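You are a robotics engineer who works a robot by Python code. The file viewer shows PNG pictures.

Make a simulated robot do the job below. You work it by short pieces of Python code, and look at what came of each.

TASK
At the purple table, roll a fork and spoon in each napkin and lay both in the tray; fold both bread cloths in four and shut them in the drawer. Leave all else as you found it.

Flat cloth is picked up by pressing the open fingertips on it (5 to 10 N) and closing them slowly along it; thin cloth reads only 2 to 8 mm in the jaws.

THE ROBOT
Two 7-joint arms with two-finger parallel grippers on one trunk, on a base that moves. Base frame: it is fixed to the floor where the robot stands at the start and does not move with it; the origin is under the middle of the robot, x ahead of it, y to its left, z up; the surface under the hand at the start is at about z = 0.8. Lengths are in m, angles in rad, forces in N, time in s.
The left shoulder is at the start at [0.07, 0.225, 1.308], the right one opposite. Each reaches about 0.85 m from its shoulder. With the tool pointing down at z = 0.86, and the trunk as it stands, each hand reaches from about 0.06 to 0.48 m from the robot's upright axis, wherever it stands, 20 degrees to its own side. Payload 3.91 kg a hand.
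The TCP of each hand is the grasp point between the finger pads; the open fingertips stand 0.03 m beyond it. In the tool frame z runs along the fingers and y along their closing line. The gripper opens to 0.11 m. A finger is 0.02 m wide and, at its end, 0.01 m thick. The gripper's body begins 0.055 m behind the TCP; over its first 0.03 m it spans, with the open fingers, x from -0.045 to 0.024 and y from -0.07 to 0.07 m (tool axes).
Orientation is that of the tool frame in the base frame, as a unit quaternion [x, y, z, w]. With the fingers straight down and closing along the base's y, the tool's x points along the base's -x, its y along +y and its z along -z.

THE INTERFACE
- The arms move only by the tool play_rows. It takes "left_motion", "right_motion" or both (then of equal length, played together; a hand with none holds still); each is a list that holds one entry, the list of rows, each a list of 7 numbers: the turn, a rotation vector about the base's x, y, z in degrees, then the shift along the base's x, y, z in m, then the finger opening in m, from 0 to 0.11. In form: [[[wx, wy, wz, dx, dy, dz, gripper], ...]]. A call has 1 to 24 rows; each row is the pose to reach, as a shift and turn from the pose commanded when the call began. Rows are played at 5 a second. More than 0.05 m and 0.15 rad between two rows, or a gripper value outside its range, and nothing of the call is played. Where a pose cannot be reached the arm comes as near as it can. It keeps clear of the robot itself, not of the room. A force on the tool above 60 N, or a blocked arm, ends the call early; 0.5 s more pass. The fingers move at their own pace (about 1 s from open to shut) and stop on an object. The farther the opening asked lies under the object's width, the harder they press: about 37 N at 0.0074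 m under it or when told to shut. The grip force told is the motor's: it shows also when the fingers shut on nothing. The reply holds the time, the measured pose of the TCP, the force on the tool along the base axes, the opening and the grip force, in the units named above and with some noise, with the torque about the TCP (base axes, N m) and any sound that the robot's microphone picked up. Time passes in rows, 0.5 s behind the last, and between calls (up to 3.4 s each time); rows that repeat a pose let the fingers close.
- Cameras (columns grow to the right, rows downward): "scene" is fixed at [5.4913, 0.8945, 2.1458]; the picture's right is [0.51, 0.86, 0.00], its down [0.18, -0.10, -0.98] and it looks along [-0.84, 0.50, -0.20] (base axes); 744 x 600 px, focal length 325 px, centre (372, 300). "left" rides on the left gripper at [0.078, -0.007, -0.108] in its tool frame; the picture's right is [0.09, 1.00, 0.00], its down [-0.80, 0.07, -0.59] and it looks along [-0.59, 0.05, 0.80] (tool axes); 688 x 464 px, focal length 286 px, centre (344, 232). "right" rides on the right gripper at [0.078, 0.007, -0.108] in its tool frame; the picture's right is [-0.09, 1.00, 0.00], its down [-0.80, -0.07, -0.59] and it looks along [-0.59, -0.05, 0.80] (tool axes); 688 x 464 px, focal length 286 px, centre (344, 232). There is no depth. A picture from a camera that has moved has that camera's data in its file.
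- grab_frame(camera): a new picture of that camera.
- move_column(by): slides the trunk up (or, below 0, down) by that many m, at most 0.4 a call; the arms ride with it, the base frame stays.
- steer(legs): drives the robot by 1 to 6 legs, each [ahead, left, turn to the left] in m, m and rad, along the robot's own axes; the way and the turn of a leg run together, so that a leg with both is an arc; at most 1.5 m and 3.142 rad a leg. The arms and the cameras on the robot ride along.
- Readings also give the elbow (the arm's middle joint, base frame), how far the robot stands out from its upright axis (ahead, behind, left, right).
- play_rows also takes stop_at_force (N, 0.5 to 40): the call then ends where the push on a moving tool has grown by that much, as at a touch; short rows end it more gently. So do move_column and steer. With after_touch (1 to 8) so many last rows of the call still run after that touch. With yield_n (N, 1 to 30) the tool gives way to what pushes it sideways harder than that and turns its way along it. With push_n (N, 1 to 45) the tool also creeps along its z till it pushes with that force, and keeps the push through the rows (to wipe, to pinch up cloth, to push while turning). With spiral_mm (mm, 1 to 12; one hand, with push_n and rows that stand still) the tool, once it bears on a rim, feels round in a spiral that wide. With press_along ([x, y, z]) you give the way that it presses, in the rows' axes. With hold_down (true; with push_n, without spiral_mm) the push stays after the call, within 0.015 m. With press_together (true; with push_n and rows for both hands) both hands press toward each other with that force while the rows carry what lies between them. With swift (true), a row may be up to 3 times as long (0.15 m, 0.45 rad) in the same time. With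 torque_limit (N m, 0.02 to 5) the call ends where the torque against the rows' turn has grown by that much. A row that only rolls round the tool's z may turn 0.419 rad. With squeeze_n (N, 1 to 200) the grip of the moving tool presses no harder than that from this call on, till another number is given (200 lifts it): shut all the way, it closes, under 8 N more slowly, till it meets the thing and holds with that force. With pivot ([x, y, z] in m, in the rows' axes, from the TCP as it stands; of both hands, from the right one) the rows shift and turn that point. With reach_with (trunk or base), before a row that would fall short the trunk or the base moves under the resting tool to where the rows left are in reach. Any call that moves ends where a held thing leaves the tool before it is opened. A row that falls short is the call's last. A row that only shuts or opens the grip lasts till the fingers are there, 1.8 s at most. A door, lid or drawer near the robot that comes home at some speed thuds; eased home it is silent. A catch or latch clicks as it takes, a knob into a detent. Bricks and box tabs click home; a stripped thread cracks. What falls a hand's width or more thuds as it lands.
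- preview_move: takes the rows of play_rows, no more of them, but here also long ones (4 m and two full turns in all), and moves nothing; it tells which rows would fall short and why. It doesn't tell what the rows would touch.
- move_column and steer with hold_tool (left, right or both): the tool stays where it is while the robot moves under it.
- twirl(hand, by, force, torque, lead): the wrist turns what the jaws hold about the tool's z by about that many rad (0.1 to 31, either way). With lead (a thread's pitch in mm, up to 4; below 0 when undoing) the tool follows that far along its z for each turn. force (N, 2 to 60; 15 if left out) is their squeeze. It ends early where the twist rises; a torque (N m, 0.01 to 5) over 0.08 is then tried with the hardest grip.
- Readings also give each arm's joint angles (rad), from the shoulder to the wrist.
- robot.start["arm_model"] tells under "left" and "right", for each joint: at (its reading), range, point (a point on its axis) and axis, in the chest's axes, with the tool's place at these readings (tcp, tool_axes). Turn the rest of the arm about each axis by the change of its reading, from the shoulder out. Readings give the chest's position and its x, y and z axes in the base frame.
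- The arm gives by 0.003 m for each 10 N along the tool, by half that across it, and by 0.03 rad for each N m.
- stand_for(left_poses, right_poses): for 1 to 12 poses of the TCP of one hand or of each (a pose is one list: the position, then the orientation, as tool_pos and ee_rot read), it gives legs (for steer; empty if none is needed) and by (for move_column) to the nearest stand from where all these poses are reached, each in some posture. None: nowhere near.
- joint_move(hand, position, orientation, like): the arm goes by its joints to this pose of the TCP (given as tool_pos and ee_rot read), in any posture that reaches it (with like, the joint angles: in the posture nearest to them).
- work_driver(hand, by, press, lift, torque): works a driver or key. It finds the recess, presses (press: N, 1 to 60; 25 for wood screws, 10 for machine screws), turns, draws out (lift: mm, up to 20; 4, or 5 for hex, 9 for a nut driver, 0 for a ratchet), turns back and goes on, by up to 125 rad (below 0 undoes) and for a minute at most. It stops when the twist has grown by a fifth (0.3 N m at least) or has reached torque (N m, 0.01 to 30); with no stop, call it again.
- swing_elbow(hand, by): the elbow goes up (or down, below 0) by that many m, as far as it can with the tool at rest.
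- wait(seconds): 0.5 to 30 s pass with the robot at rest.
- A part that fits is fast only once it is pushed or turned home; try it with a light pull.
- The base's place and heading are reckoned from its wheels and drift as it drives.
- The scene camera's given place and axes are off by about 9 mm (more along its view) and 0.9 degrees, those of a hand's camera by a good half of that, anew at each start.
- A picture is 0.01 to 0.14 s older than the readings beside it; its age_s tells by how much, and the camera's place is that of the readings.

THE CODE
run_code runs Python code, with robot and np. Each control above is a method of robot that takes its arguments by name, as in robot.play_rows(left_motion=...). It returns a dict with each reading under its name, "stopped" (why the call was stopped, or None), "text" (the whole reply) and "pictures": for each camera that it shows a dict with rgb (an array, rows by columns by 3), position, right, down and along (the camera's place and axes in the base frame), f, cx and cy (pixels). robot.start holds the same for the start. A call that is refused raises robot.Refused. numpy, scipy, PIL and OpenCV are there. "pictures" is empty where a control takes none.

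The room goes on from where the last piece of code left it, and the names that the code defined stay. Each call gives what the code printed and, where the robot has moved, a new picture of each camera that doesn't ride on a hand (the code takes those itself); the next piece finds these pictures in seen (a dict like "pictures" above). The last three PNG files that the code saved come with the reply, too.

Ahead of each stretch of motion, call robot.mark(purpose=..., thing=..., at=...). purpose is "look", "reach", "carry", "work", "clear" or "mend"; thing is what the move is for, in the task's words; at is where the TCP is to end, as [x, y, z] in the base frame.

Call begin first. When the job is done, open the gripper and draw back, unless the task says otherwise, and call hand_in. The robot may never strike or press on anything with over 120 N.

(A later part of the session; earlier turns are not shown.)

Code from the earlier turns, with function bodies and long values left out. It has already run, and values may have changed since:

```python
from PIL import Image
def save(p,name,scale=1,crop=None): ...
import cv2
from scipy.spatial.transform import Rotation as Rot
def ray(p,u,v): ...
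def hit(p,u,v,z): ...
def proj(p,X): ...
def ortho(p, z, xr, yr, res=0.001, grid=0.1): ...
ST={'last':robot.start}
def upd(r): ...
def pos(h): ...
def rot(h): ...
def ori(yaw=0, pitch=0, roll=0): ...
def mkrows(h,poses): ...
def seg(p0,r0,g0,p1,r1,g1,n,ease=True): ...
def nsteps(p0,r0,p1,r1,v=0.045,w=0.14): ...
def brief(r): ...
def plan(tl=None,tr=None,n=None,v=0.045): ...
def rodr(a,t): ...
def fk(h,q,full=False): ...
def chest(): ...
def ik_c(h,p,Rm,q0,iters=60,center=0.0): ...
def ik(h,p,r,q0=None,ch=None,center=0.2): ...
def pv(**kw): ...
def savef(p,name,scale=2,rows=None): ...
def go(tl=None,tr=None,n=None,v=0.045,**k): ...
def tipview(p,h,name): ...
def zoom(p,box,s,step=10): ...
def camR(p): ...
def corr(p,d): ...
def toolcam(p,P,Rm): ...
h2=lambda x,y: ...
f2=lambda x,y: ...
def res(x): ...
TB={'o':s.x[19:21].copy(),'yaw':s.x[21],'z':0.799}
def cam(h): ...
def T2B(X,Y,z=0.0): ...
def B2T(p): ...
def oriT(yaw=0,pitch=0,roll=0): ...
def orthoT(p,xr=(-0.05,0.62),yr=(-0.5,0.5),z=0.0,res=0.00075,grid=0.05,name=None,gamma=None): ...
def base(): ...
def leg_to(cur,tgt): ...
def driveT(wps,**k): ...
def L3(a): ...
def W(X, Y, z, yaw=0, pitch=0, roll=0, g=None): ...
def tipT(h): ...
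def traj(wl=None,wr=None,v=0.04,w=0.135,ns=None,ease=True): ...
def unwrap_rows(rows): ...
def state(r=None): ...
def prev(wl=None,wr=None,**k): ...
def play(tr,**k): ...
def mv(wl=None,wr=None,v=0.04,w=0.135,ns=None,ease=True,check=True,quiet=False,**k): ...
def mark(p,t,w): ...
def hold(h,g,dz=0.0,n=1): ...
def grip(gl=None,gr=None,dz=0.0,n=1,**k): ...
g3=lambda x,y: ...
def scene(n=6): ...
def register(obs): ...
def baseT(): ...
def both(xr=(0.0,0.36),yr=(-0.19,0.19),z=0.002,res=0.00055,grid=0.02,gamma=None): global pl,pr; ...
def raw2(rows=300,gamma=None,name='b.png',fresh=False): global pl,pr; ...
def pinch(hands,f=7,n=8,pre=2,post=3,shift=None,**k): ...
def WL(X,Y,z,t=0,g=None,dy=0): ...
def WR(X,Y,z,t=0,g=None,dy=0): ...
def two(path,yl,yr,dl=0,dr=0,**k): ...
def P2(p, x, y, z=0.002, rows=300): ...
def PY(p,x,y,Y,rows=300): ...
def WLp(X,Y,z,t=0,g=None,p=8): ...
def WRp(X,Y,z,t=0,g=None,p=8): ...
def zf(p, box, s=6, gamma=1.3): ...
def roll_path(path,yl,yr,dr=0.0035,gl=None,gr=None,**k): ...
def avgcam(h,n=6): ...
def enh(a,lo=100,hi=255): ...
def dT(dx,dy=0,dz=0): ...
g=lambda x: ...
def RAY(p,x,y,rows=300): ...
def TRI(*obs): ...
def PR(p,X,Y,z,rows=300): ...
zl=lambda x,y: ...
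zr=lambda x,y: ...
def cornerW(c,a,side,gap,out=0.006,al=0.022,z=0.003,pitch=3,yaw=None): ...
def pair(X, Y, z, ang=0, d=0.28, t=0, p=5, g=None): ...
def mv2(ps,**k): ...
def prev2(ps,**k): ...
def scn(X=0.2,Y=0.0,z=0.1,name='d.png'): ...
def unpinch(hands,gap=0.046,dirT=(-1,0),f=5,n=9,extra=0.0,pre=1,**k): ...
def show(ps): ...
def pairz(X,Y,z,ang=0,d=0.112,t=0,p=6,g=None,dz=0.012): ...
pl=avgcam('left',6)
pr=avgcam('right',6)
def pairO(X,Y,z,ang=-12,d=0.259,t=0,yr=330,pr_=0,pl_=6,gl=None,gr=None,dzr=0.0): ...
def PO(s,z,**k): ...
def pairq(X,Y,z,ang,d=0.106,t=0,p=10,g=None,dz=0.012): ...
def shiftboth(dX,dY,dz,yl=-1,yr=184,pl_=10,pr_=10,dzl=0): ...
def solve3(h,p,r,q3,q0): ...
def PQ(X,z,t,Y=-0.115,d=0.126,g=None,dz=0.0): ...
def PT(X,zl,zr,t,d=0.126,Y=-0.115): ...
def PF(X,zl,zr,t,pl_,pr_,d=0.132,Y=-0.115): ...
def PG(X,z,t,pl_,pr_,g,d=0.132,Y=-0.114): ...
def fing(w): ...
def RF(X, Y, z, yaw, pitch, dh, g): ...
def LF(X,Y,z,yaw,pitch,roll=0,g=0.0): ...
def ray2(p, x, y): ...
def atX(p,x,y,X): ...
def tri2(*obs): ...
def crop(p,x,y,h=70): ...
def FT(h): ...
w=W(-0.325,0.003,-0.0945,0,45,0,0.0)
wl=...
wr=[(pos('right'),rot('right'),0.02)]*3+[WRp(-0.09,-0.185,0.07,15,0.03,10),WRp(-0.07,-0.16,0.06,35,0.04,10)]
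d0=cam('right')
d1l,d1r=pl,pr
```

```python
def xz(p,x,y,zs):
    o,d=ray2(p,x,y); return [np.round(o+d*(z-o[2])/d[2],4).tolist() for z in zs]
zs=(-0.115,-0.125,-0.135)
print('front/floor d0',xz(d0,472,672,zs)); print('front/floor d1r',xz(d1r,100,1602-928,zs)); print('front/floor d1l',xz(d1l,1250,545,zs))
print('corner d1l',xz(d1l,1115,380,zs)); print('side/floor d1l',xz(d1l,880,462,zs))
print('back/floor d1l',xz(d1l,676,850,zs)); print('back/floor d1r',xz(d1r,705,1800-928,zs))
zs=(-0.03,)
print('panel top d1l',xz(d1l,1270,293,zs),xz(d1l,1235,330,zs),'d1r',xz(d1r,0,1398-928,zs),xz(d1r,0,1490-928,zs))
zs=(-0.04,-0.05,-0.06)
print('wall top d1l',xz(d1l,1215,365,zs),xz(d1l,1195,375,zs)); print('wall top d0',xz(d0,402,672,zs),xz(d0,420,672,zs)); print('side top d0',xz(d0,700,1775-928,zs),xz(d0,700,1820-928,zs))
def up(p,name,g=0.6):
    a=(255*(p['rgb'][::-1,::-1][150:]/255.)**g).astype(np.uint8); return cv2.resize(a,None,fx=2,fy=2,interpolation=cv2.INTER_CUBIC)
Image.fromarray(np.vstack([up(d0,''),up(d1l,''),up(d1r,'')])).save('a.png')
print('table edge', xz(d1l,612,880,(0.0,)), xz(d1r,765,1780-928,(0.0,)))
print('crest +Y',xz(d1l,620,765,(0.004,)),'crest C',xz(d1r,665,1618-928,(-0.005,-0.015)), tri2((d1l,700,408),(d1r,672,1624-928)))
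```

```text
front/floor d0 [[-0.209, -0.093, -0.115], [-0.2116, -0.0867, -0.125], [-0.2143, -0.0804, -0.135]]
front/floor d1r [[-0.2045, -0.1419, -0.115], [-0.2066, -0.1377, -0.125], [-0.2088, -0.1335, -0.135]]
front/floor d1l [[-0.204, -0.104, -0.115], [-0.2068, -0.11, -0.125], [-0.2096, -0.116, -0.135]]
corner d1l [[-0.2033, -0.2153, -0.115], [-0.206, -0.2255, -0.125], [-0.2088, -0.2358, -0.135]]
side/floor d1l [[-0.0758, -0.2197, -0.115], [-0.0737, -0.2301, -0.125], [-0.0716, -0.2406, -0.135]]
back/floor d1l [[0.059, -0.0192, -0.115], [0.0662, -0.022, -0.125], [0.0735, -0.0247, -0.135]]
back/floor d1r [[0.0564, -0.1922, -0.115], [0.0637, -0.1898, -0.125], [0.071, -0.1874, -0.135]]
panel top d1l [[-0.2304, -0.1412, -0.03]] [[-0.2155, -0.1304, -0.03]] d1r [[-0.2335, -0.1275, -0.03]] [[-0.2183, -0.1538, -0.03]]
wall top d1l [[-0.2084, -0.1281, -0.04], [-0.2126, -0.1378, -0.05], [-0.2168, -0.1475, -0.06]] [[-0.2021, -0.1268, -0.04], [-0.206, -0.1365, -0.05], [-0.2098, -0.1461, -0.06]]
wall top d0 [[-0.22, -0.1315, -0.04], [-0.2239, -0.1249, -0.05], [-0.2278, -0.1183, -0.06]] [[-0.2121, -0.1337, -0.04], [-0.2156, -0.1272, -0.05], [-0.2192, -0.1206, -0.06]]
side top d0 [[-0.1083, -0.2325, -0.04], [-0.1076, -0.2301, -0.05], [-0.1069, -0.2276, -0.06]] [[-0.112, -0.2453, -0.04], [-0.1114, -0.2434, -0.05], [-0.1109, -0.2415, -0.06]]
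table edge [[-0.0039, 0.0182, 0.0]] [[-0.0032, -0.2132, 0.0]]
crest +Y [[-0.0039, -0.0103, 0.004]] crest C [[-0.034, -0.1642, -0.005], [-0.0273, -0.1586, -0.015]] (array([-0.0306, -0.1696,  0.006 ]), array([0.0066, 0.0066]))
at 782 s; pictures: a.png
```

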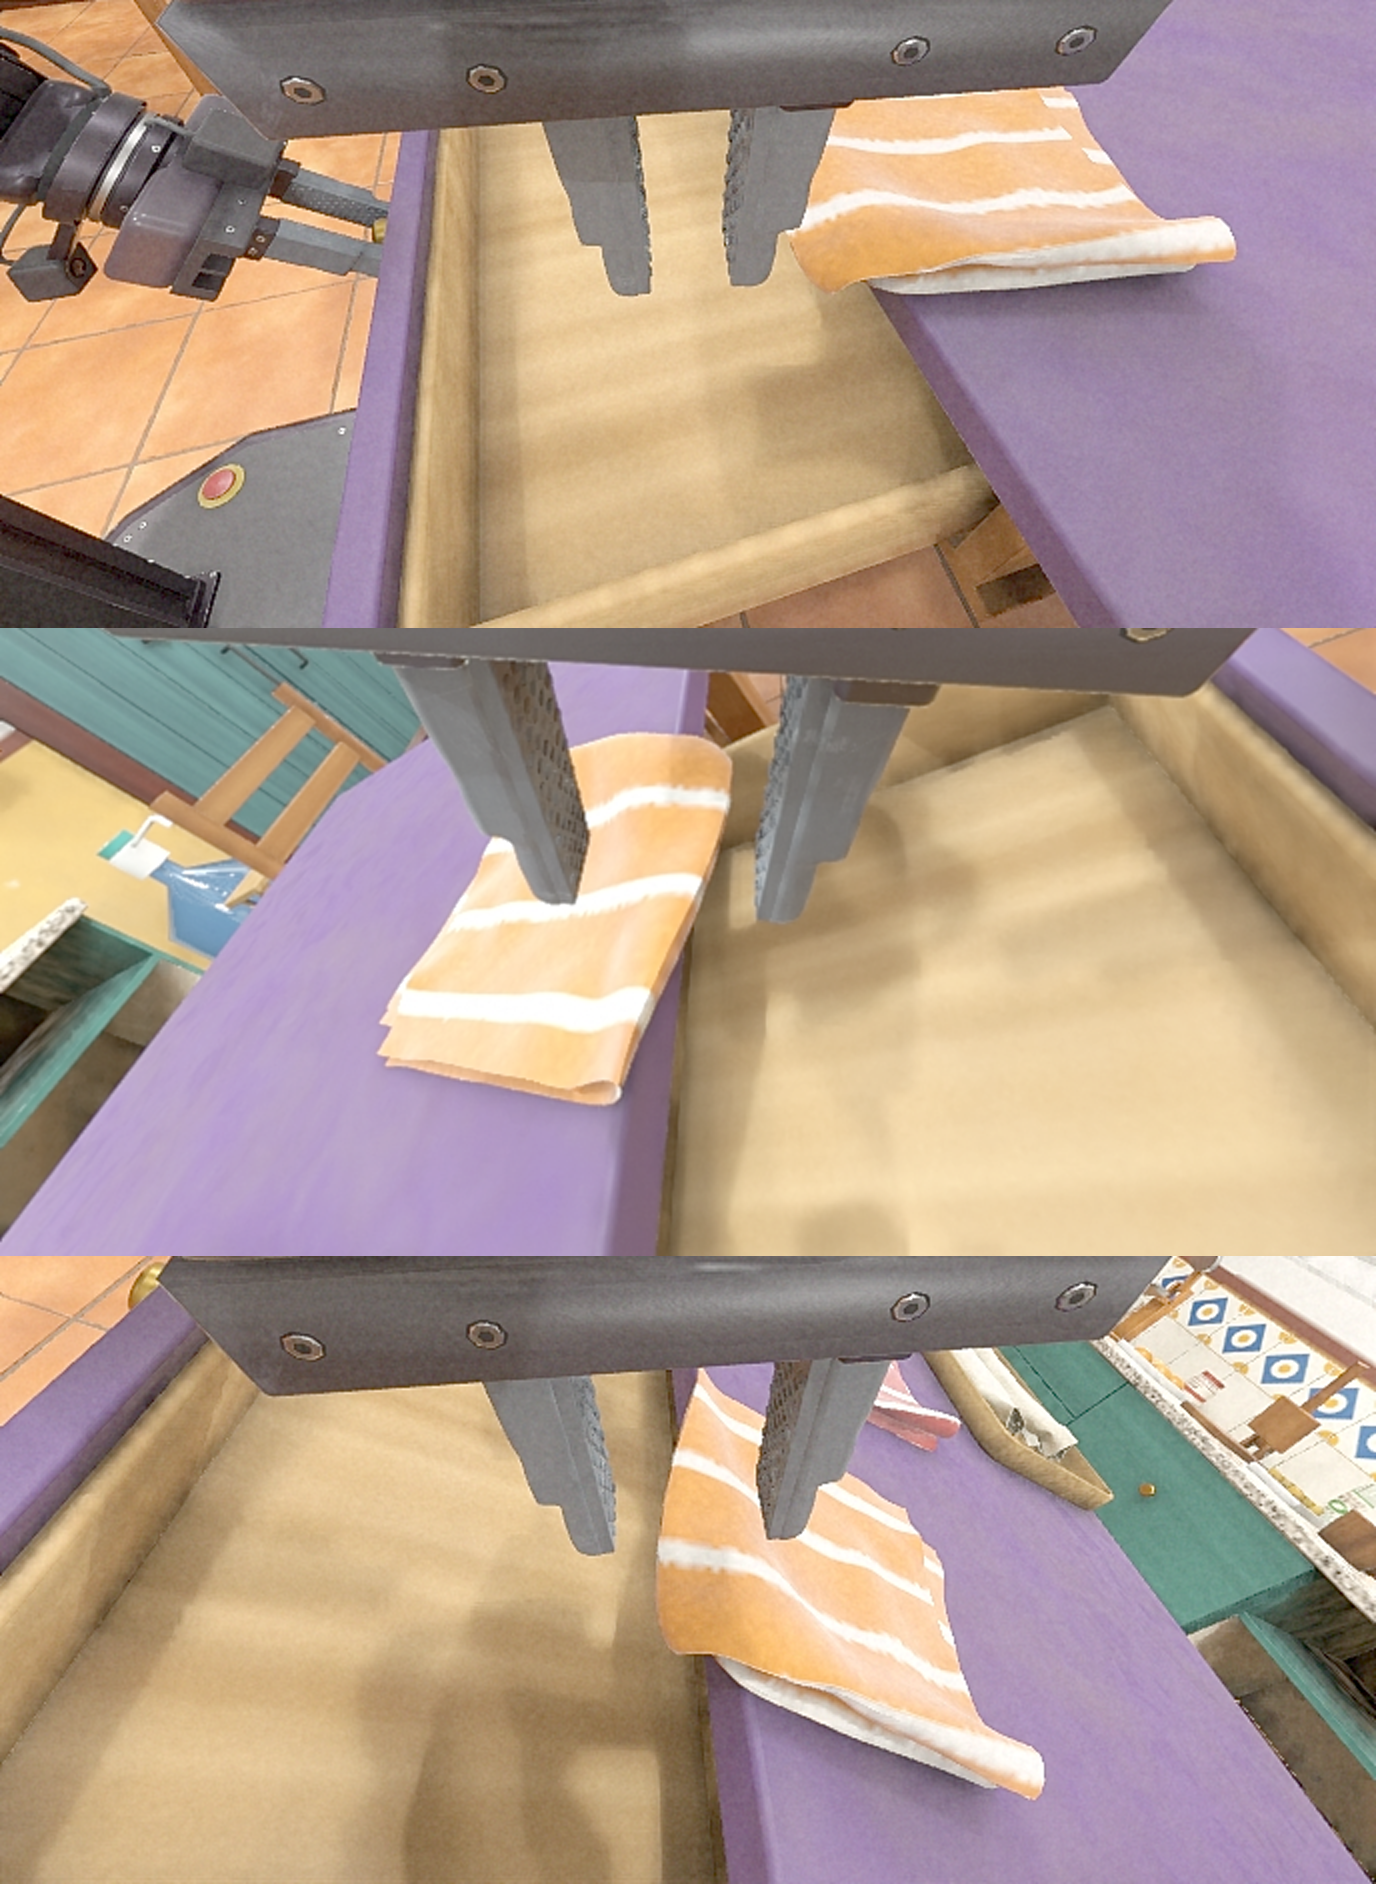

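```python
def FW(h,X,Y,z,t,g,p=10):
    # pose with the pad-side tip edge of the FAR finger at X,Y,z
    f=WLp if h=='left' else WRp
    w=f(X,Y,z,t,g,p); yv=w[1].apply([0,1,0]); far=Rot.from_euler('z',TB['yaw']).apply([np.cos(np.radians(t)),0,np.sin(np.radians(t))])
    if yv@far<0: yv=-yv
    return (w[0]-yv*g/2,w[1],g)
def F2(Xl,Yl,Xr,Yr,z,t,g,p=10): return [FW('left',Xl,Yl,z,t,g,p),FW('right',Xr,Yr,z,t,g,p)]
def fartip(h):
    g=ST['last'][h+'_finger_gap']; r_=rot(h); yv=r_.apply([0,1,0]); tp=pos(h)+r_.apply([0,0,0.03])
    a,b=B2T(tp+yv*g/2),B2T(tp-yv*g/2)
    return (np.round(a,4),np.round(b,4)) if a[0]>b[0] else (np.round(b,4),np.round(a,4))
def clear_front(w):
    # clearance of the gripper body (0.085 behind the tips, +-0.07 wide) and the fingers from the drawer's front
    p,r_,g=w; pts=[]
    for zz in np.linspace(-0.055,-0.15,6):
        for yy in np.linspace(-0.07,0.07,29):
            for xx in (-0.045,0.024): pts.append(B2T(p+r_.apply([xx,yy,zz])))
    for zz in np.linspace(0.03,-0.055,10):
        for s in (1,-1):
            for xx in (-0.011,0.011): pts.append(B2T(p+r_.apply([xx,s*((g or 0.004)/2+(0.01 if zz>0.012 else 0.022)),zz])))
    P=np.array(pts); d=[]
    for x0,x1,zt in ((-0.232,-0.216,-0.03),(-0.217,-0.205,-0.05)):
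        dx=np.maximum(np.maximum(x0-P[:,0],P[:,0]-x1),0); dz=np.maximum(P[:,2]-zt,0); d.append(np.hypot(dx,dz).min())
    return round(min(d),4)
ps=[F2(0.016,-0.040,-0.007,-0.152,0.04,50,0.07),F2(0.026,-0.040,0.003,-0.152,0.004,50,0.07),F2(0.002,-0.038,0.003,-0.152,0.004,50,0.07),F2(0.002,-0.038,0.003,-0.152,0.004,50,0.012)]
print(prev2(ps))
ps2=ps+[PG(-0.01,0.008,50,10,10,0.0,0.114,-0.095),PG(-0.075,-0.01,42,10,10,0.0,0.114,-0.10),PG(-0.125,-0.062,24,10,10,0.0,0.114,-0.11),PG(-0.125,-0.09,10,10,10,0.0,0.114,-0.11),PG(-0.165,-0.085,10,10,10,0.036,0.114,-0.11)]
print(prev2(ps2)); print([[clear_front(w) for w in p] for p in ps2])
```

```text
(6, 'every row is in reach')
(13, 'every row is in reach')
[[np.float64(0.0978), np.float64(0.083)], [np.float64(0.0767), np.float64(0.0618)], [np.float64(0.0612), np.float64(0.0618)], [np.float64(0.0902), np.float64(0.0908)], [np.float64(0.0916), np.float64(0.0916)], [np.float64(0.0482), np.float64(0.0482)], [np.float64(0.0122), np.float64(0.0122)], [np.float64(0.0103), np.float64(0.0103)], [np.float64(0.0), np.float64(0.0)]]
at 782 s; pictures: scene
```

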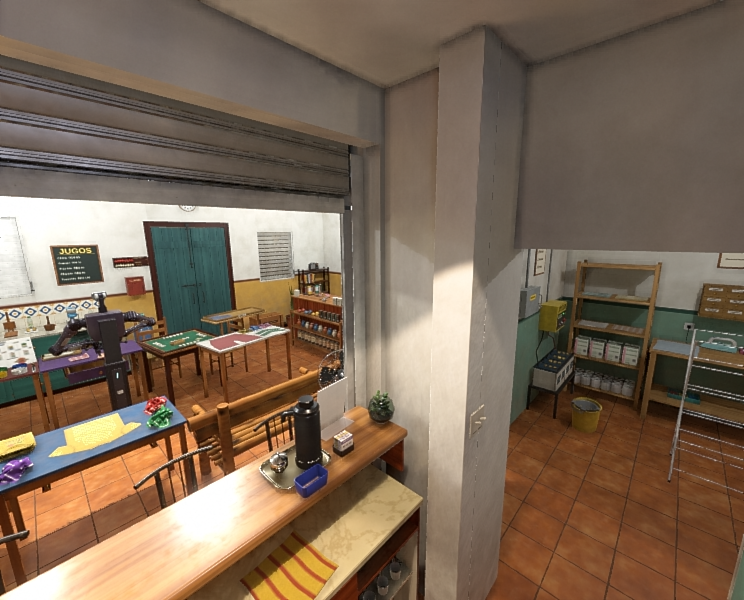

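```python
ps=[F2(0.014,-0.040,-0.009,-0.152,0.04,50,0.07),F2(0.026,-0.040,0.004,-0.152,0.012,50,0.07),F2(0.026,-0.040,0.004,-0.152,0.0035,50,0.07)]
mark('reach','orange bread cloth',ps[-1][0])
r=mv2(ps,ns=[5,3,3],squeeze_n=25)
print(fartip('left'),fartip('right'),FT('left'),FT('right'))
raw2(fresh=True,name='b.png')
```

```text
t=784.8 stop=None
 l tip=[0.0036, -0.0404, -0.0215] ypr=[-97.8, 6.6, 50.6] F=[-1.8, 0.6, 4.7] gap=0.0707 grip=1.6 q=[0.46, 0.5, -1.41, 1.45, 0.4, -0.68, -0.46]
 r tip=[-0.0185, -0.1521, -0.0224] ypr=[97.6, 6.4, -51.1] F=[-2.7, 2.0, 2.7] gap=0.0701 grip=1.0 q=[0.92, 0.55, -2.08, 1.54, 0.45, -0.82, 0.06]
 note: ['stops so far: 1']
(array([ 0.0263, -0.0403,  0.0056]), array([-0.0191, -0.0404, -0.0487])) (array([ 0.0038, -0.1522,  0.0047]), array([-0.0407, -0.152 , -0.0495])) [ 1.6 -1.1  4.7] [ 2.  -2.7  2.7]
at 785 s; pictures: scene, b.png
```

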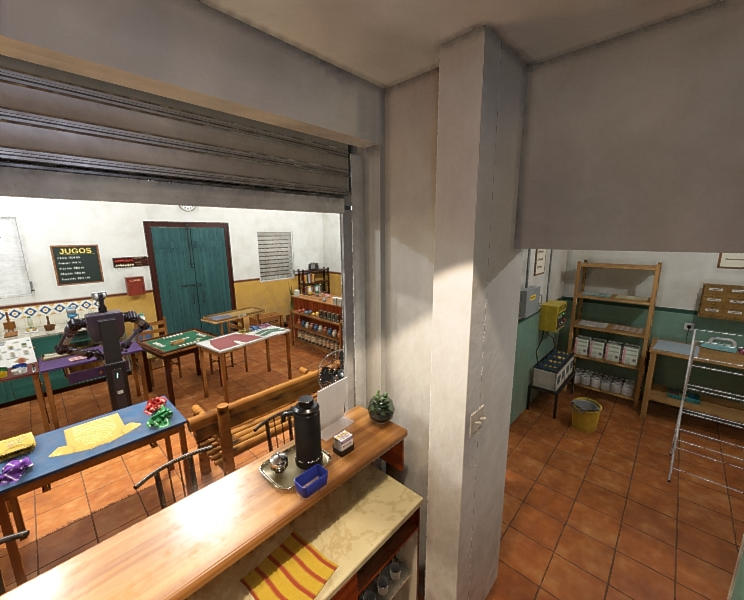

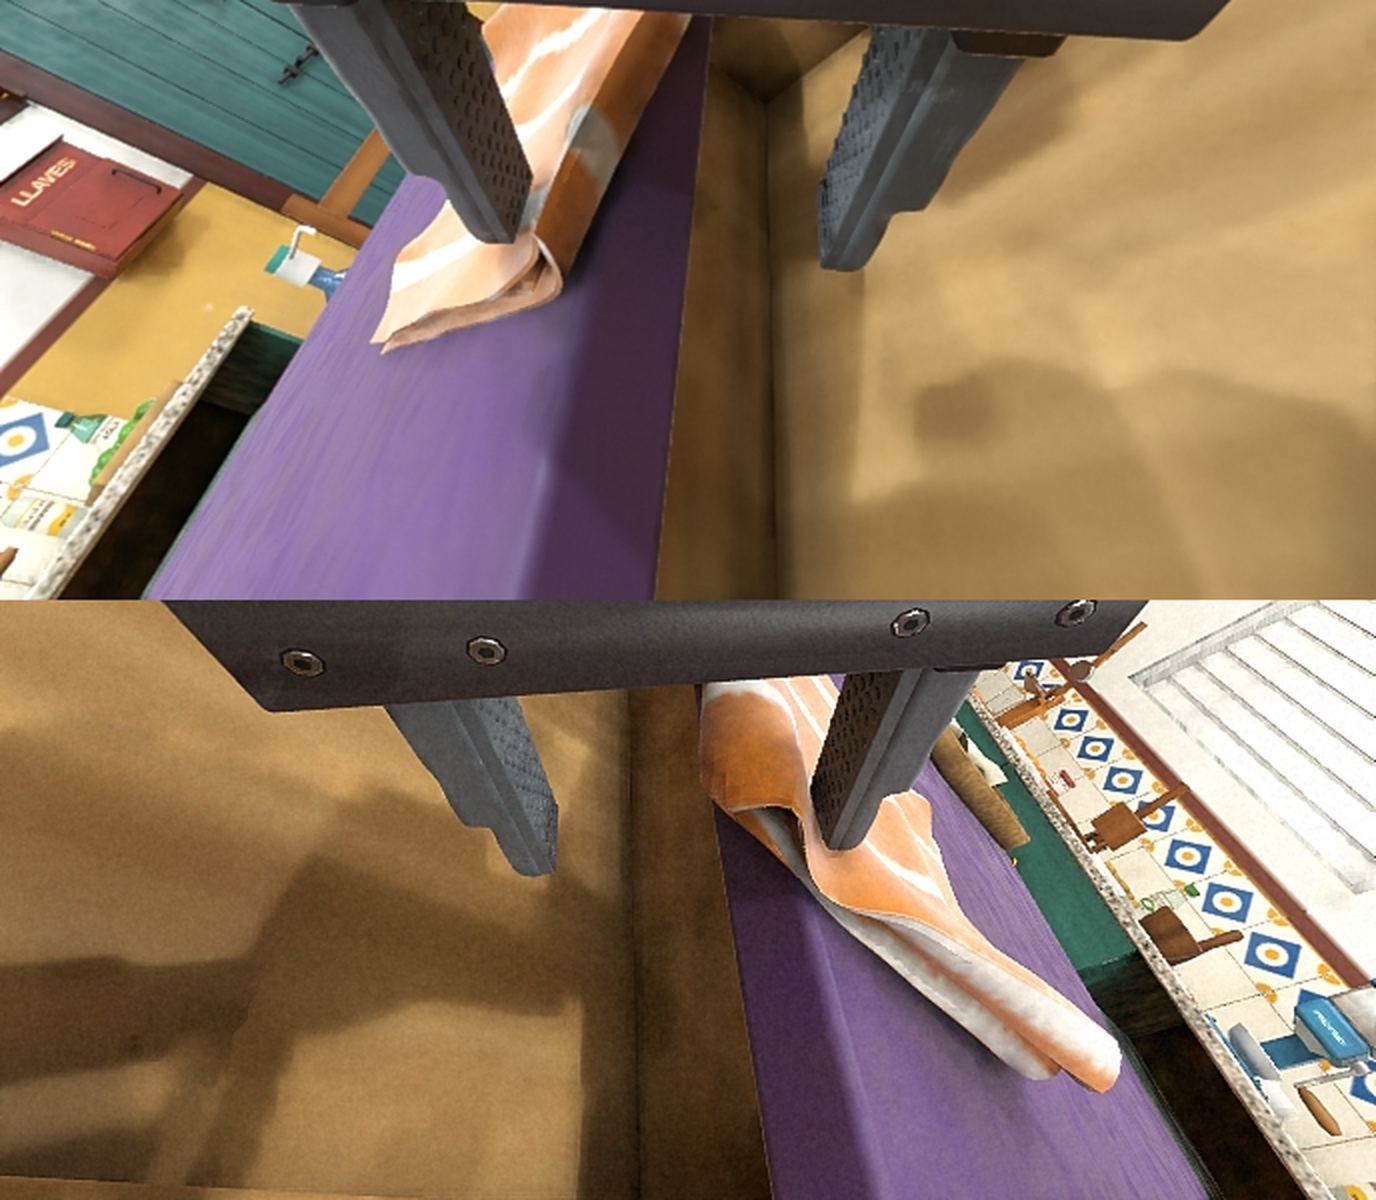

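```python
ps=[F2(0.003,-0.038,0.004,-0.152,0.003,50,0.07)]
mark('work','orange bread cloth',ps[-1][0])
r=mv2(ps,ns=[7])
print(fartip('left'),fartip('right'),FT('left'),FT('right'))
raw2(fresh=True,name='b.png')
```

```text
t=786.8 stop=None
 l tip=[-0.0175, -0.0388, -0.022] ypr=[-98.0, 6.6, 51.0] F=[-3.5, 0.7, 5.1] gap=0.0711 grip=2.9 q=[0.45, 0.52, -1.47, 1.5, 0.47, -0.69, -0.48]
 r tip=[-0.0187, -0.1521, -0.0227] ypr=[97.9, 6.7, -50.7] F=[-1.0, 2.3, 4.4] gap=0.0703 grip=1.7 q=[0.92, 0.56, -2.08, 1.54, 0.44, -0.81, 0.07]
 note: ['stops so far: 1']
(array([ 0.0051, -0.0387,  0.0054]), array([-0.04  , -0.0388, -0.0495])) (array([ 0.0038, -0.1522,  0.0043]), array([-0.0412, -0.152 , -0.0497])) [ 3.2 -1.7  5.1] [ 0.3 -2.5  4.4]
at 787 s; pictures: scene, b.png
```

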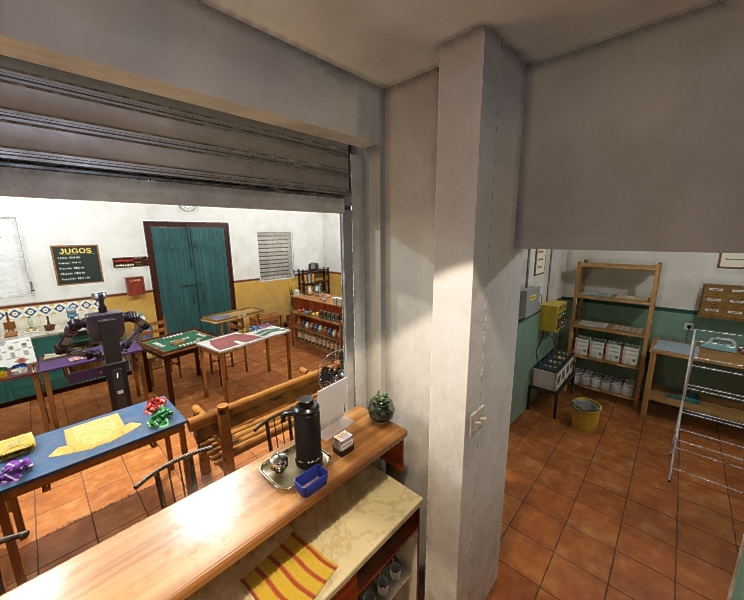

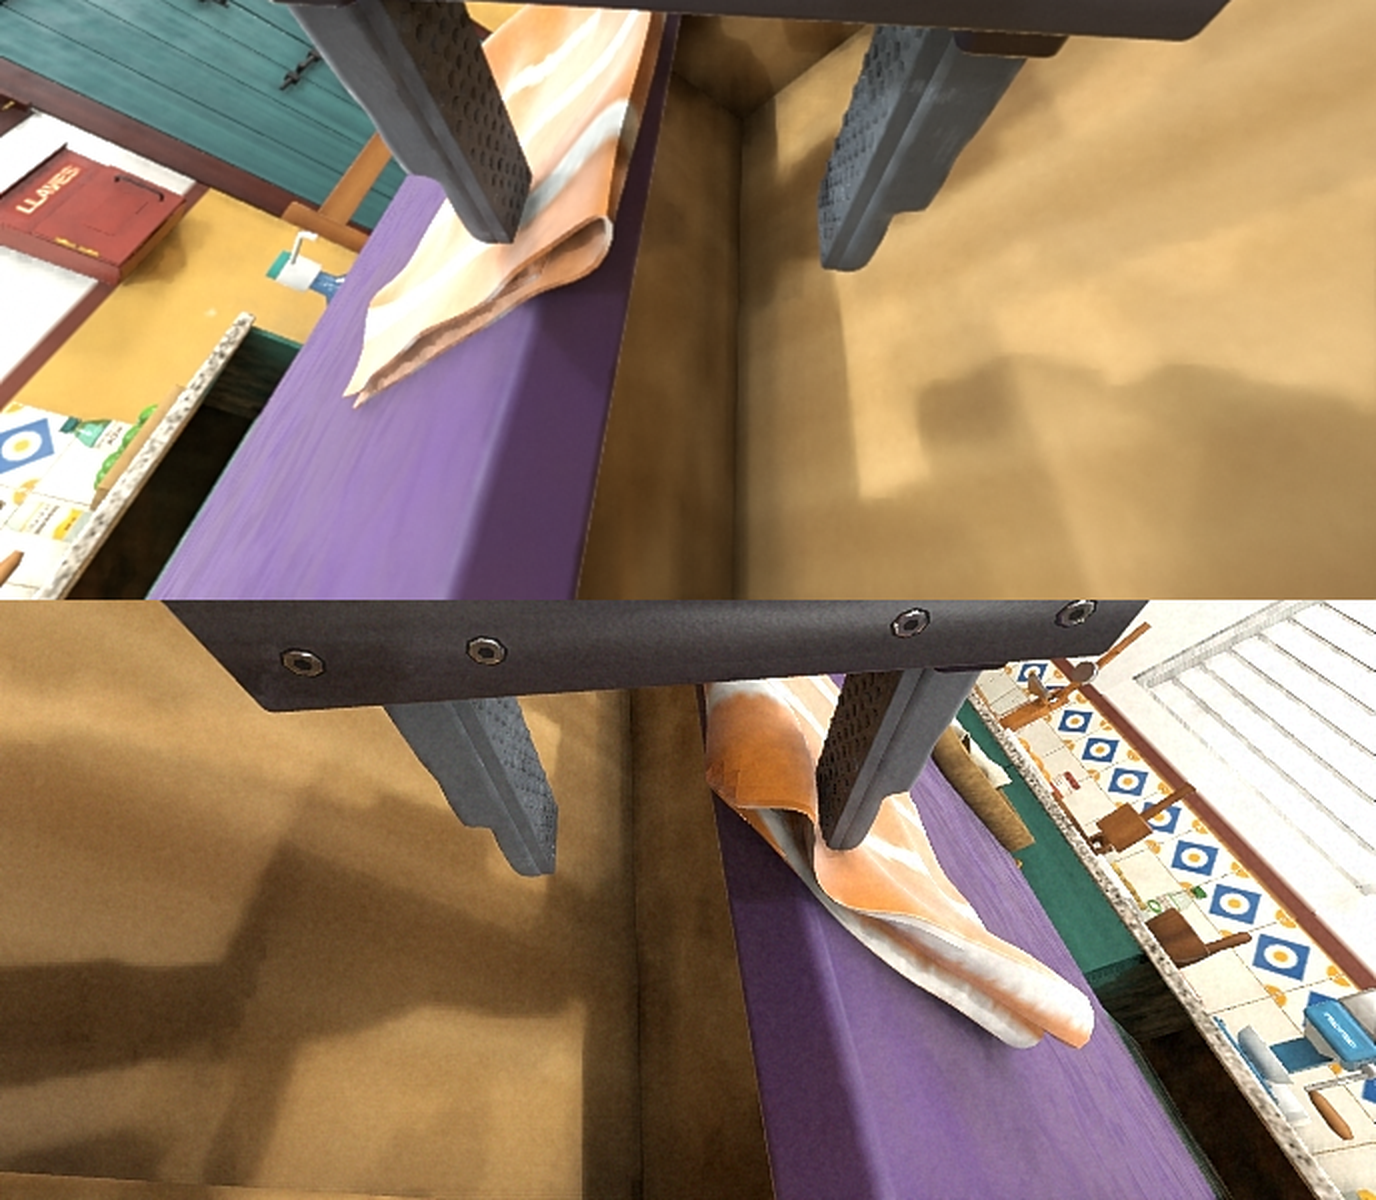

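```python
def scoop(Xl,Yl,Xr,Yr,z=0.003,t=50,g0=0.07,p=10):
    gh=list(np.linspace(g0,0.036,6)[1:])+[0.034]+list(np.linspace(0.034,0.013,7)[1:])
    gc=gh[:5]+[g-0.0035 for g in gh[5:-1]]+[gh[-1]]
    tr={'left':[],'right':[]}
    for a,b in zip(gh,gc):
        for h,w in zip(('left','right'),F2(Xl,Yl,Xr,Yr,z,t,a,p)): tr[h].append((w[0],w[1],b))
    for k,(dx,dz,g) in enumerate(((-0.002,0.003,0.008),(-0.005,0.007,0.0),(-0.007,0.009,0.0),(-0.007,0.009,0.0),(-0.007,0.009,0.0))):
        for h,w in zip(('left','right'),F2(Xl+dx,Yl,Xr+dx,Yr,z+dz,t,(0.012,0.010,0.008,0.008,0.008)[k],p)): tr[h].append((w[0],w[1],g))
    return tr
tr=scoop(0.003,-0.038,0.003,-0.152)
mark('reach','orange bread cloth',tr['left'][-1])
r=play(tr); state(r)
print(fartip('left'),fartip('right'),FT('left'),FT('right'))
raw2(fresh=True,name='b.png')
```

```text
t=791.1 stop=None
 l tip=[-0.0074, -0.0376, 0.0084] ypr=[-97.2, 6.2, 50.2] F=[-3.4, -0.4, 4.2] gap=0.0047 grip=22.4 q=[0.47, 0.56, -1.42, 1.6, 0.41, -0.78, -0.48]
 r tip=[-0.0064, -0.1518, 0.0076] ypr=[97.6, 6.2, -50.2] F=[-2.2, 1.0, 1.1] gap=0.0044 grip=22.7 q=[0.96, 0.61, -2.01, 1.63, 0.34, -0.84, 0.07]
 note: ['stops so far: 1']
(array([-0.0059, -0.0376,  0.0102]), array([-0.0089, -0.0376,  0.0066])) (array([-0.005 , -0.1518,  0.0093]), array([-0.0079, -0.1518,  0.0059])) [ 3.4 -0.6  4.2] [ 1.8 -1.6  1.1]
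at 791 s; pictures: scene, b.png
```

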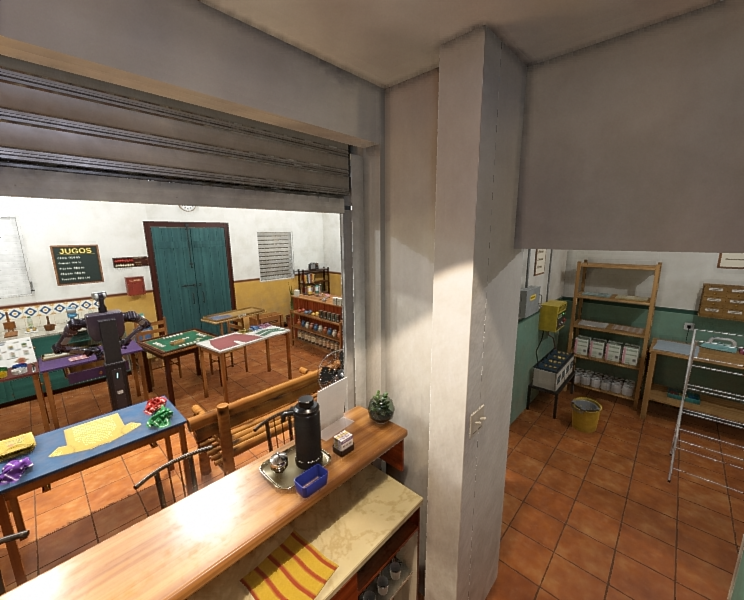

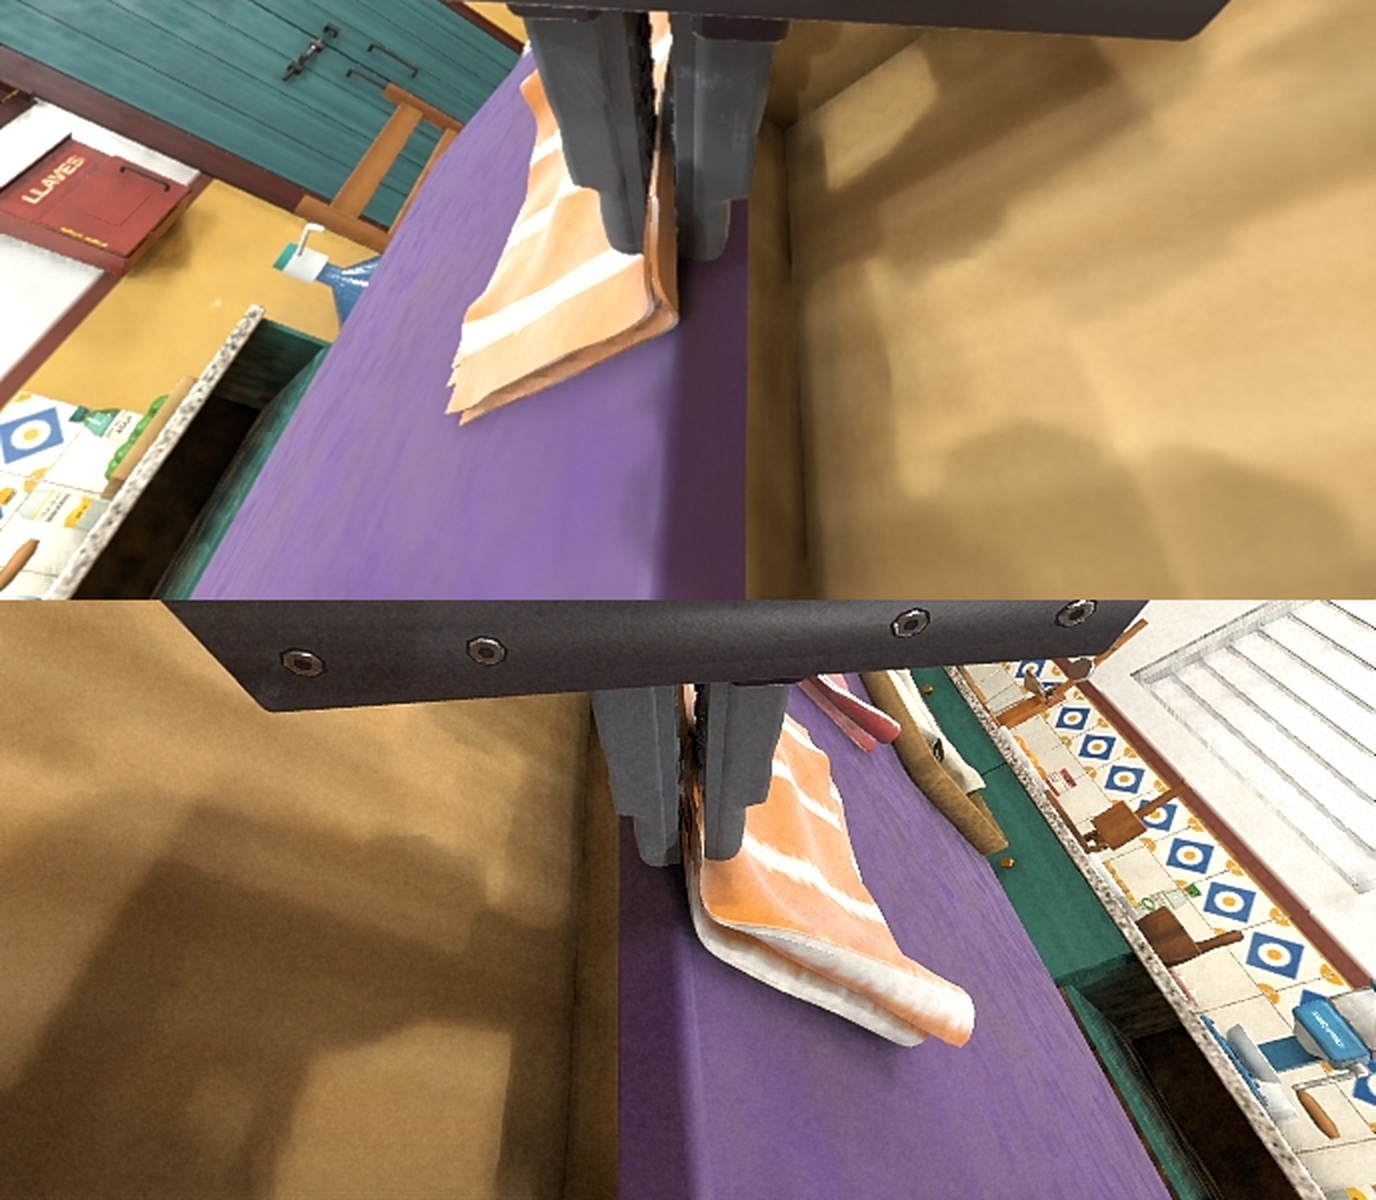

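```python
for g in (0.004,0.03):
  print('gap',g)
  for z in (-0.04,-0.06,-0.07,-0.08,-0.09,-0.10,-0.11):
    row=[]
    for X in (-0.07,-0.09,-0.10,-0.11,-0.12,-0.135,-0.15,-0.165):
        ts=[t for t in range(-10,56,3) if clear_front(WLp(X,-0.05,z,t,g,10))>=0.011]
        row.append(max(ts) if ts else None)
    print(z,row)
```

```text
gap 0.004
-0.04 [53, 44, 41, 35, 35, 38, 47, 35]
-0.06 [44, 38, 32, 26, 23, 23, 29, 17]
-0.07 [41, 35, 29, 23, 20, 17, 20, 11]
-0.08 [38, 29, 26, 20, 14, 11, 14, 8]
-0.09 [35, 29, 23, 17, 11, 5, 5, 5]
-0.1 [32, 26, 20, 14, 11, -1, -4, -4]
-0.11 [32, 23, 17, 11, 5, -1, -10, None]
gap 0.03
-0.04 [53, 44, 41, 35, 35, 38, 35, 11]
-0.06 [44, 38, 32, 26, 23, 23, 20, -7]
-0.07 [41, 35, 29, 23, 20, 17, 14, None]
-0.08 [38, 29, 26, 20, 14, 11, 11, None]
-0.09 [35, 29, 23, 17, 11, 5, 5, None]
-0.1 [32, 26, 20, 14, 11, -1, -4, None]
-0.11 [32, 23, 17, 11, 5, -1, -10, None]
at 791 s; pictures: none, as the robot has not moved
```

```python
d=0.1142
ps=[PG(-0.028,0.012,48,10,10,0.0,d,-0.099),PG(-0.062,-0.02,42,10,10,0.0,d,-0.108),PG(-0.088,-0.06,32,10,10,0.0,d,-0.114),PG(-0.103,-0.082,22,10,10,0.0,d,-0.115)]
mark('carry','orange bread cloth',PG(-0.11,-0.098,14,10,10,0.0,d,-0.115)[0])
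r=mv2(ps,v=0.011,w=0.08)
print(FT('left'),FT('right'))
raw2(fresh=True,name='b.png')
```

```text
t=794.3 stop=None
 l tip=[-0.1053, -0.0576, -0.0848] ypr=[-93.9, 9.5, 21.7] F=[-1.6, 1.9, 2.7] gap=0.0042 grip=20.3 q=[0.27, 0.44, -1.09, 1.5, -0.28, -0.87, -0.2]
 r tip=[-0.1032, -0.1724, -0.0831] ypr=[93.7, 9.1, -22.0] F=[-2.0, -0.8, 0.9] gap=0.0040 grip=22.2 q=[0.82, 0.65, -1.78, 1.58, -0.34, -0.66, 0.44]
 note: ['stops so far: 1']
[ 1.  -2.3  2.7] [2.1 0.2 0.9]
at 794 s; pictures: scene, b.png
```

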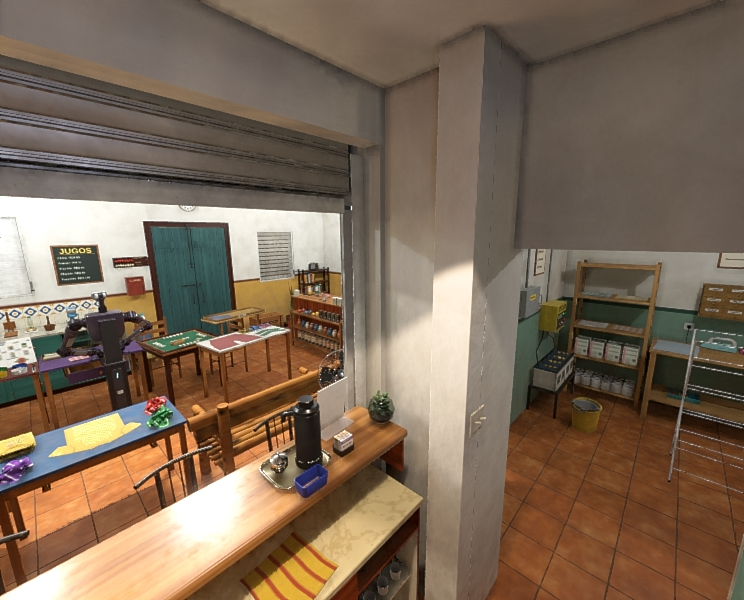

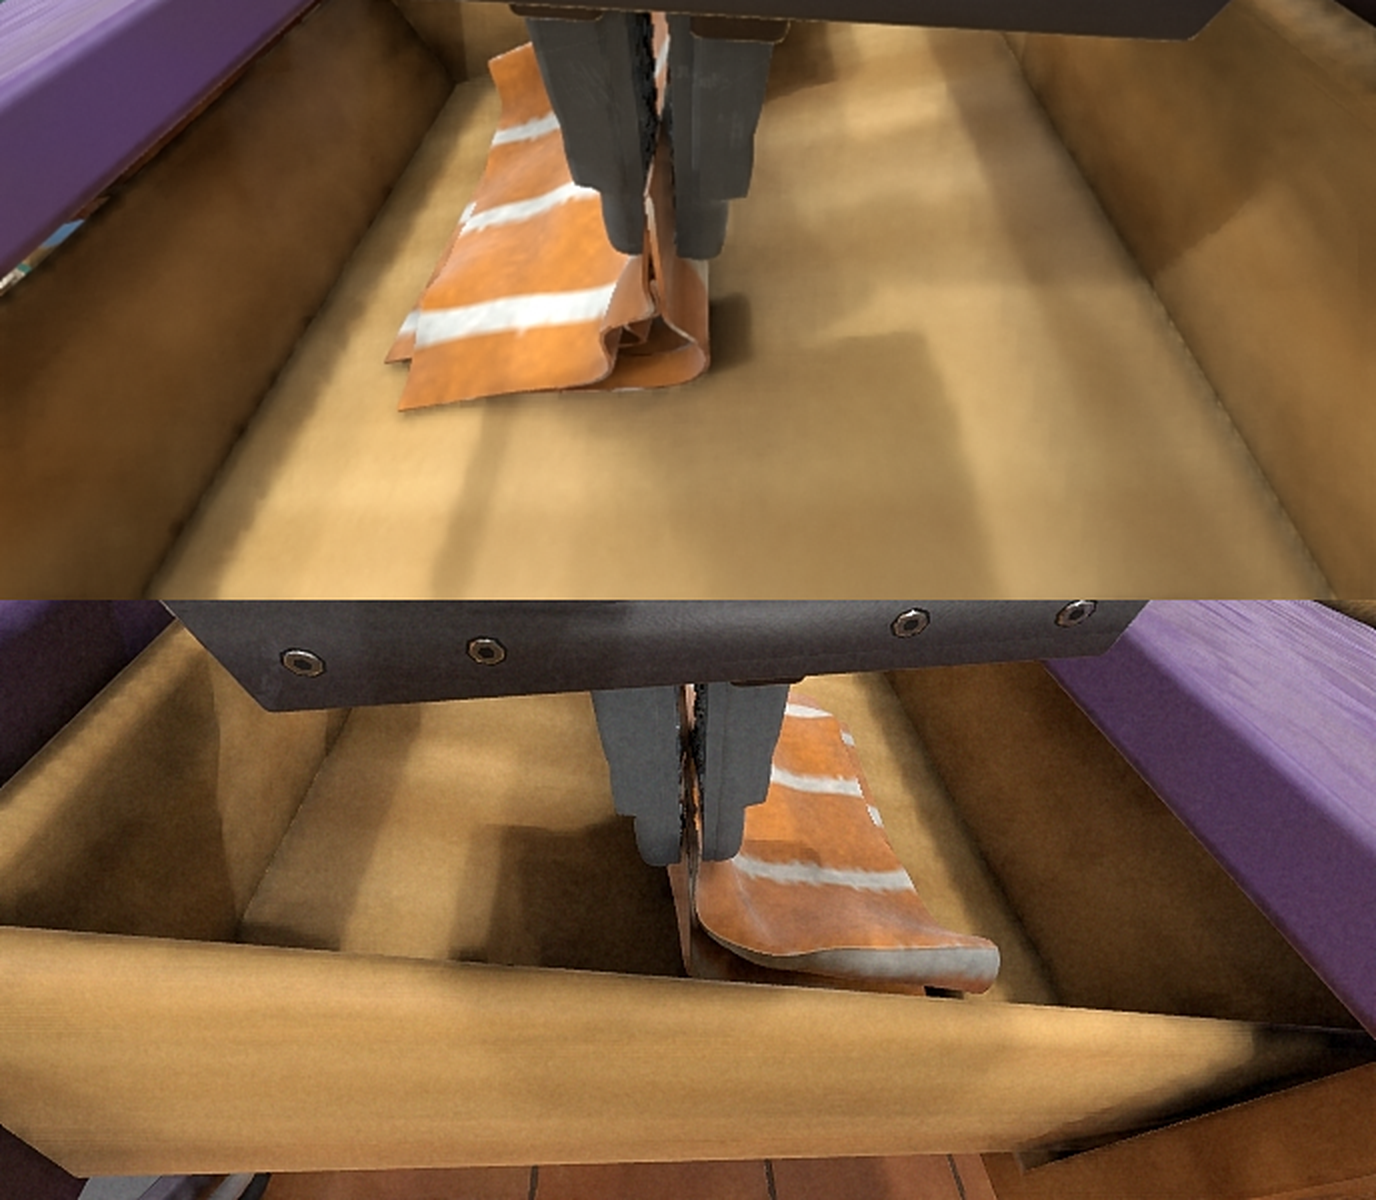

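```python
print('A2',P2(pl,398,411,-0.119),'B',P2(pl,385,362,-0.122),'ffc',P2(pl,490,60,-0.10),P2(pr,995,990,-0.11), 'bulge',P2(pl,708,360,-0.118))
print('back/floor',P2(pl,230,455,-0.125),'front/floor',P2(pl,1200,365,-0.125), P2(pr,290,825,-0.125), P2(pr,960,870,-0.125))
both((-0.22,0.08),(-0.26,0.04),-0.12,0.00043,0.02)
```

```text
A2 [-0.0054 -0.0321 -0.119 ] B [ 0.0134 -0.0505 -0.122 ] ffc [ 0.0145 -0.1963 -0.1   ] [ 0.0161 -0.198  -0.11  ] bulge [-0.1042 -0.0383 -0.118 ]
back/floor [ 0.0674 -0.0247 -0.125 ] front/floor [-0.2071 -0.0309 -0.125 ] [-0.2082 -0.1604 -0.125 ] [ 0.047 -0.136 -0.125]
at 794 s; pictures: a.png
```

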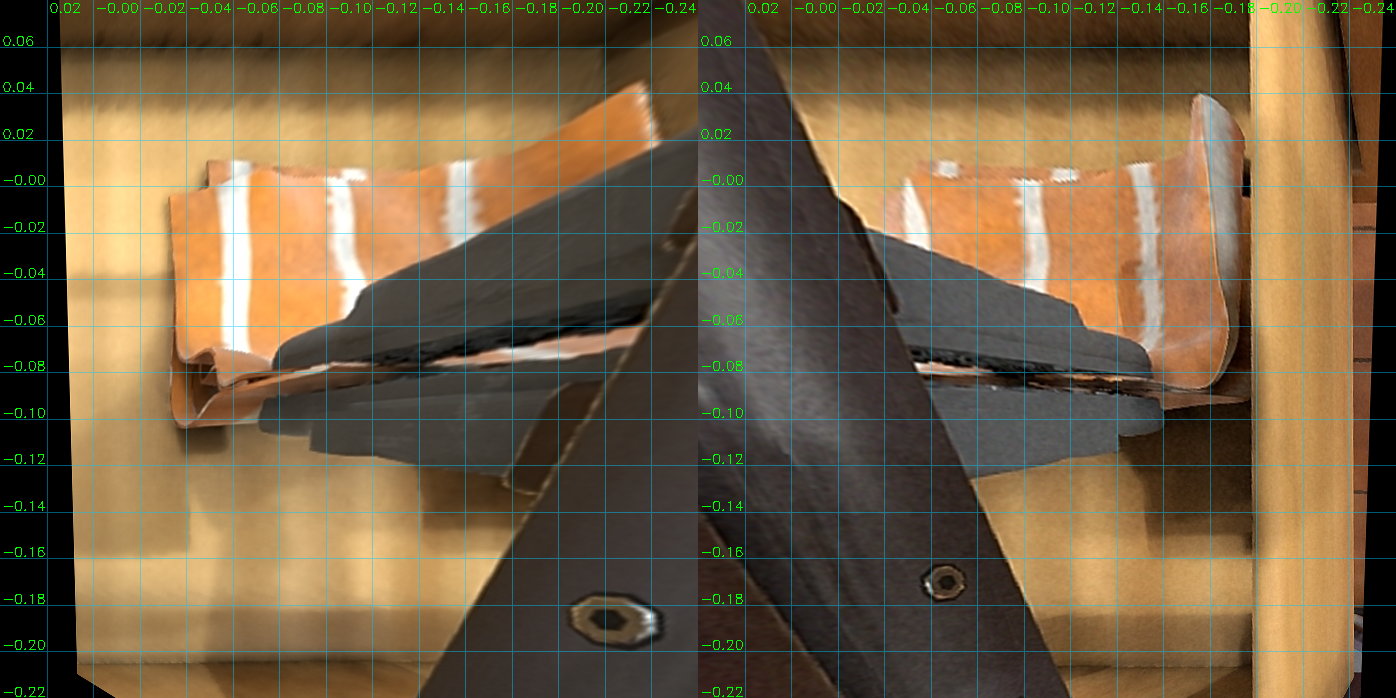

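```python
ps=[PG(-0.12,-0.079,15,10,10,0.0,d,-0.115),PG(-0.14,-0.079,11,10,10,0.0,d,-0.115)]
print([clear_front(p[0]) for p in ps])
mark('carry','orange bread cloth',ps[-1][0])
r=mv2(ps,v=0.009,w=0.06)
raw2(fresh=True,name='b.png')
```

```text
[np.float64(0.0125), np.float64(0.0157)]
t=795.8 stop=None
 l tip=[-0.1393, -0.0578, -0.0792] ypr=[-92.1, 9.5, 11.3] F=[-2.1, 1.5, 1.9] gap=0.0042 grip=20.0 q=[0.2, 0.37, -0.88, 1.51, -0.63, -0.98, -0.07]
 r tip=[-0.1403, -0.1724, -0.0788] ypr=[91.9, 9.7, -11.1] F=[-2.1, -0.1, 0.4] gap=0.0040 grip=21.7 q=[0.81, 0.65, -1.69, 1.6, -0.64, -0.59, 0.6]
 note: ['stops so far: 1']
at 796 s; pictures: scene, b.png
```

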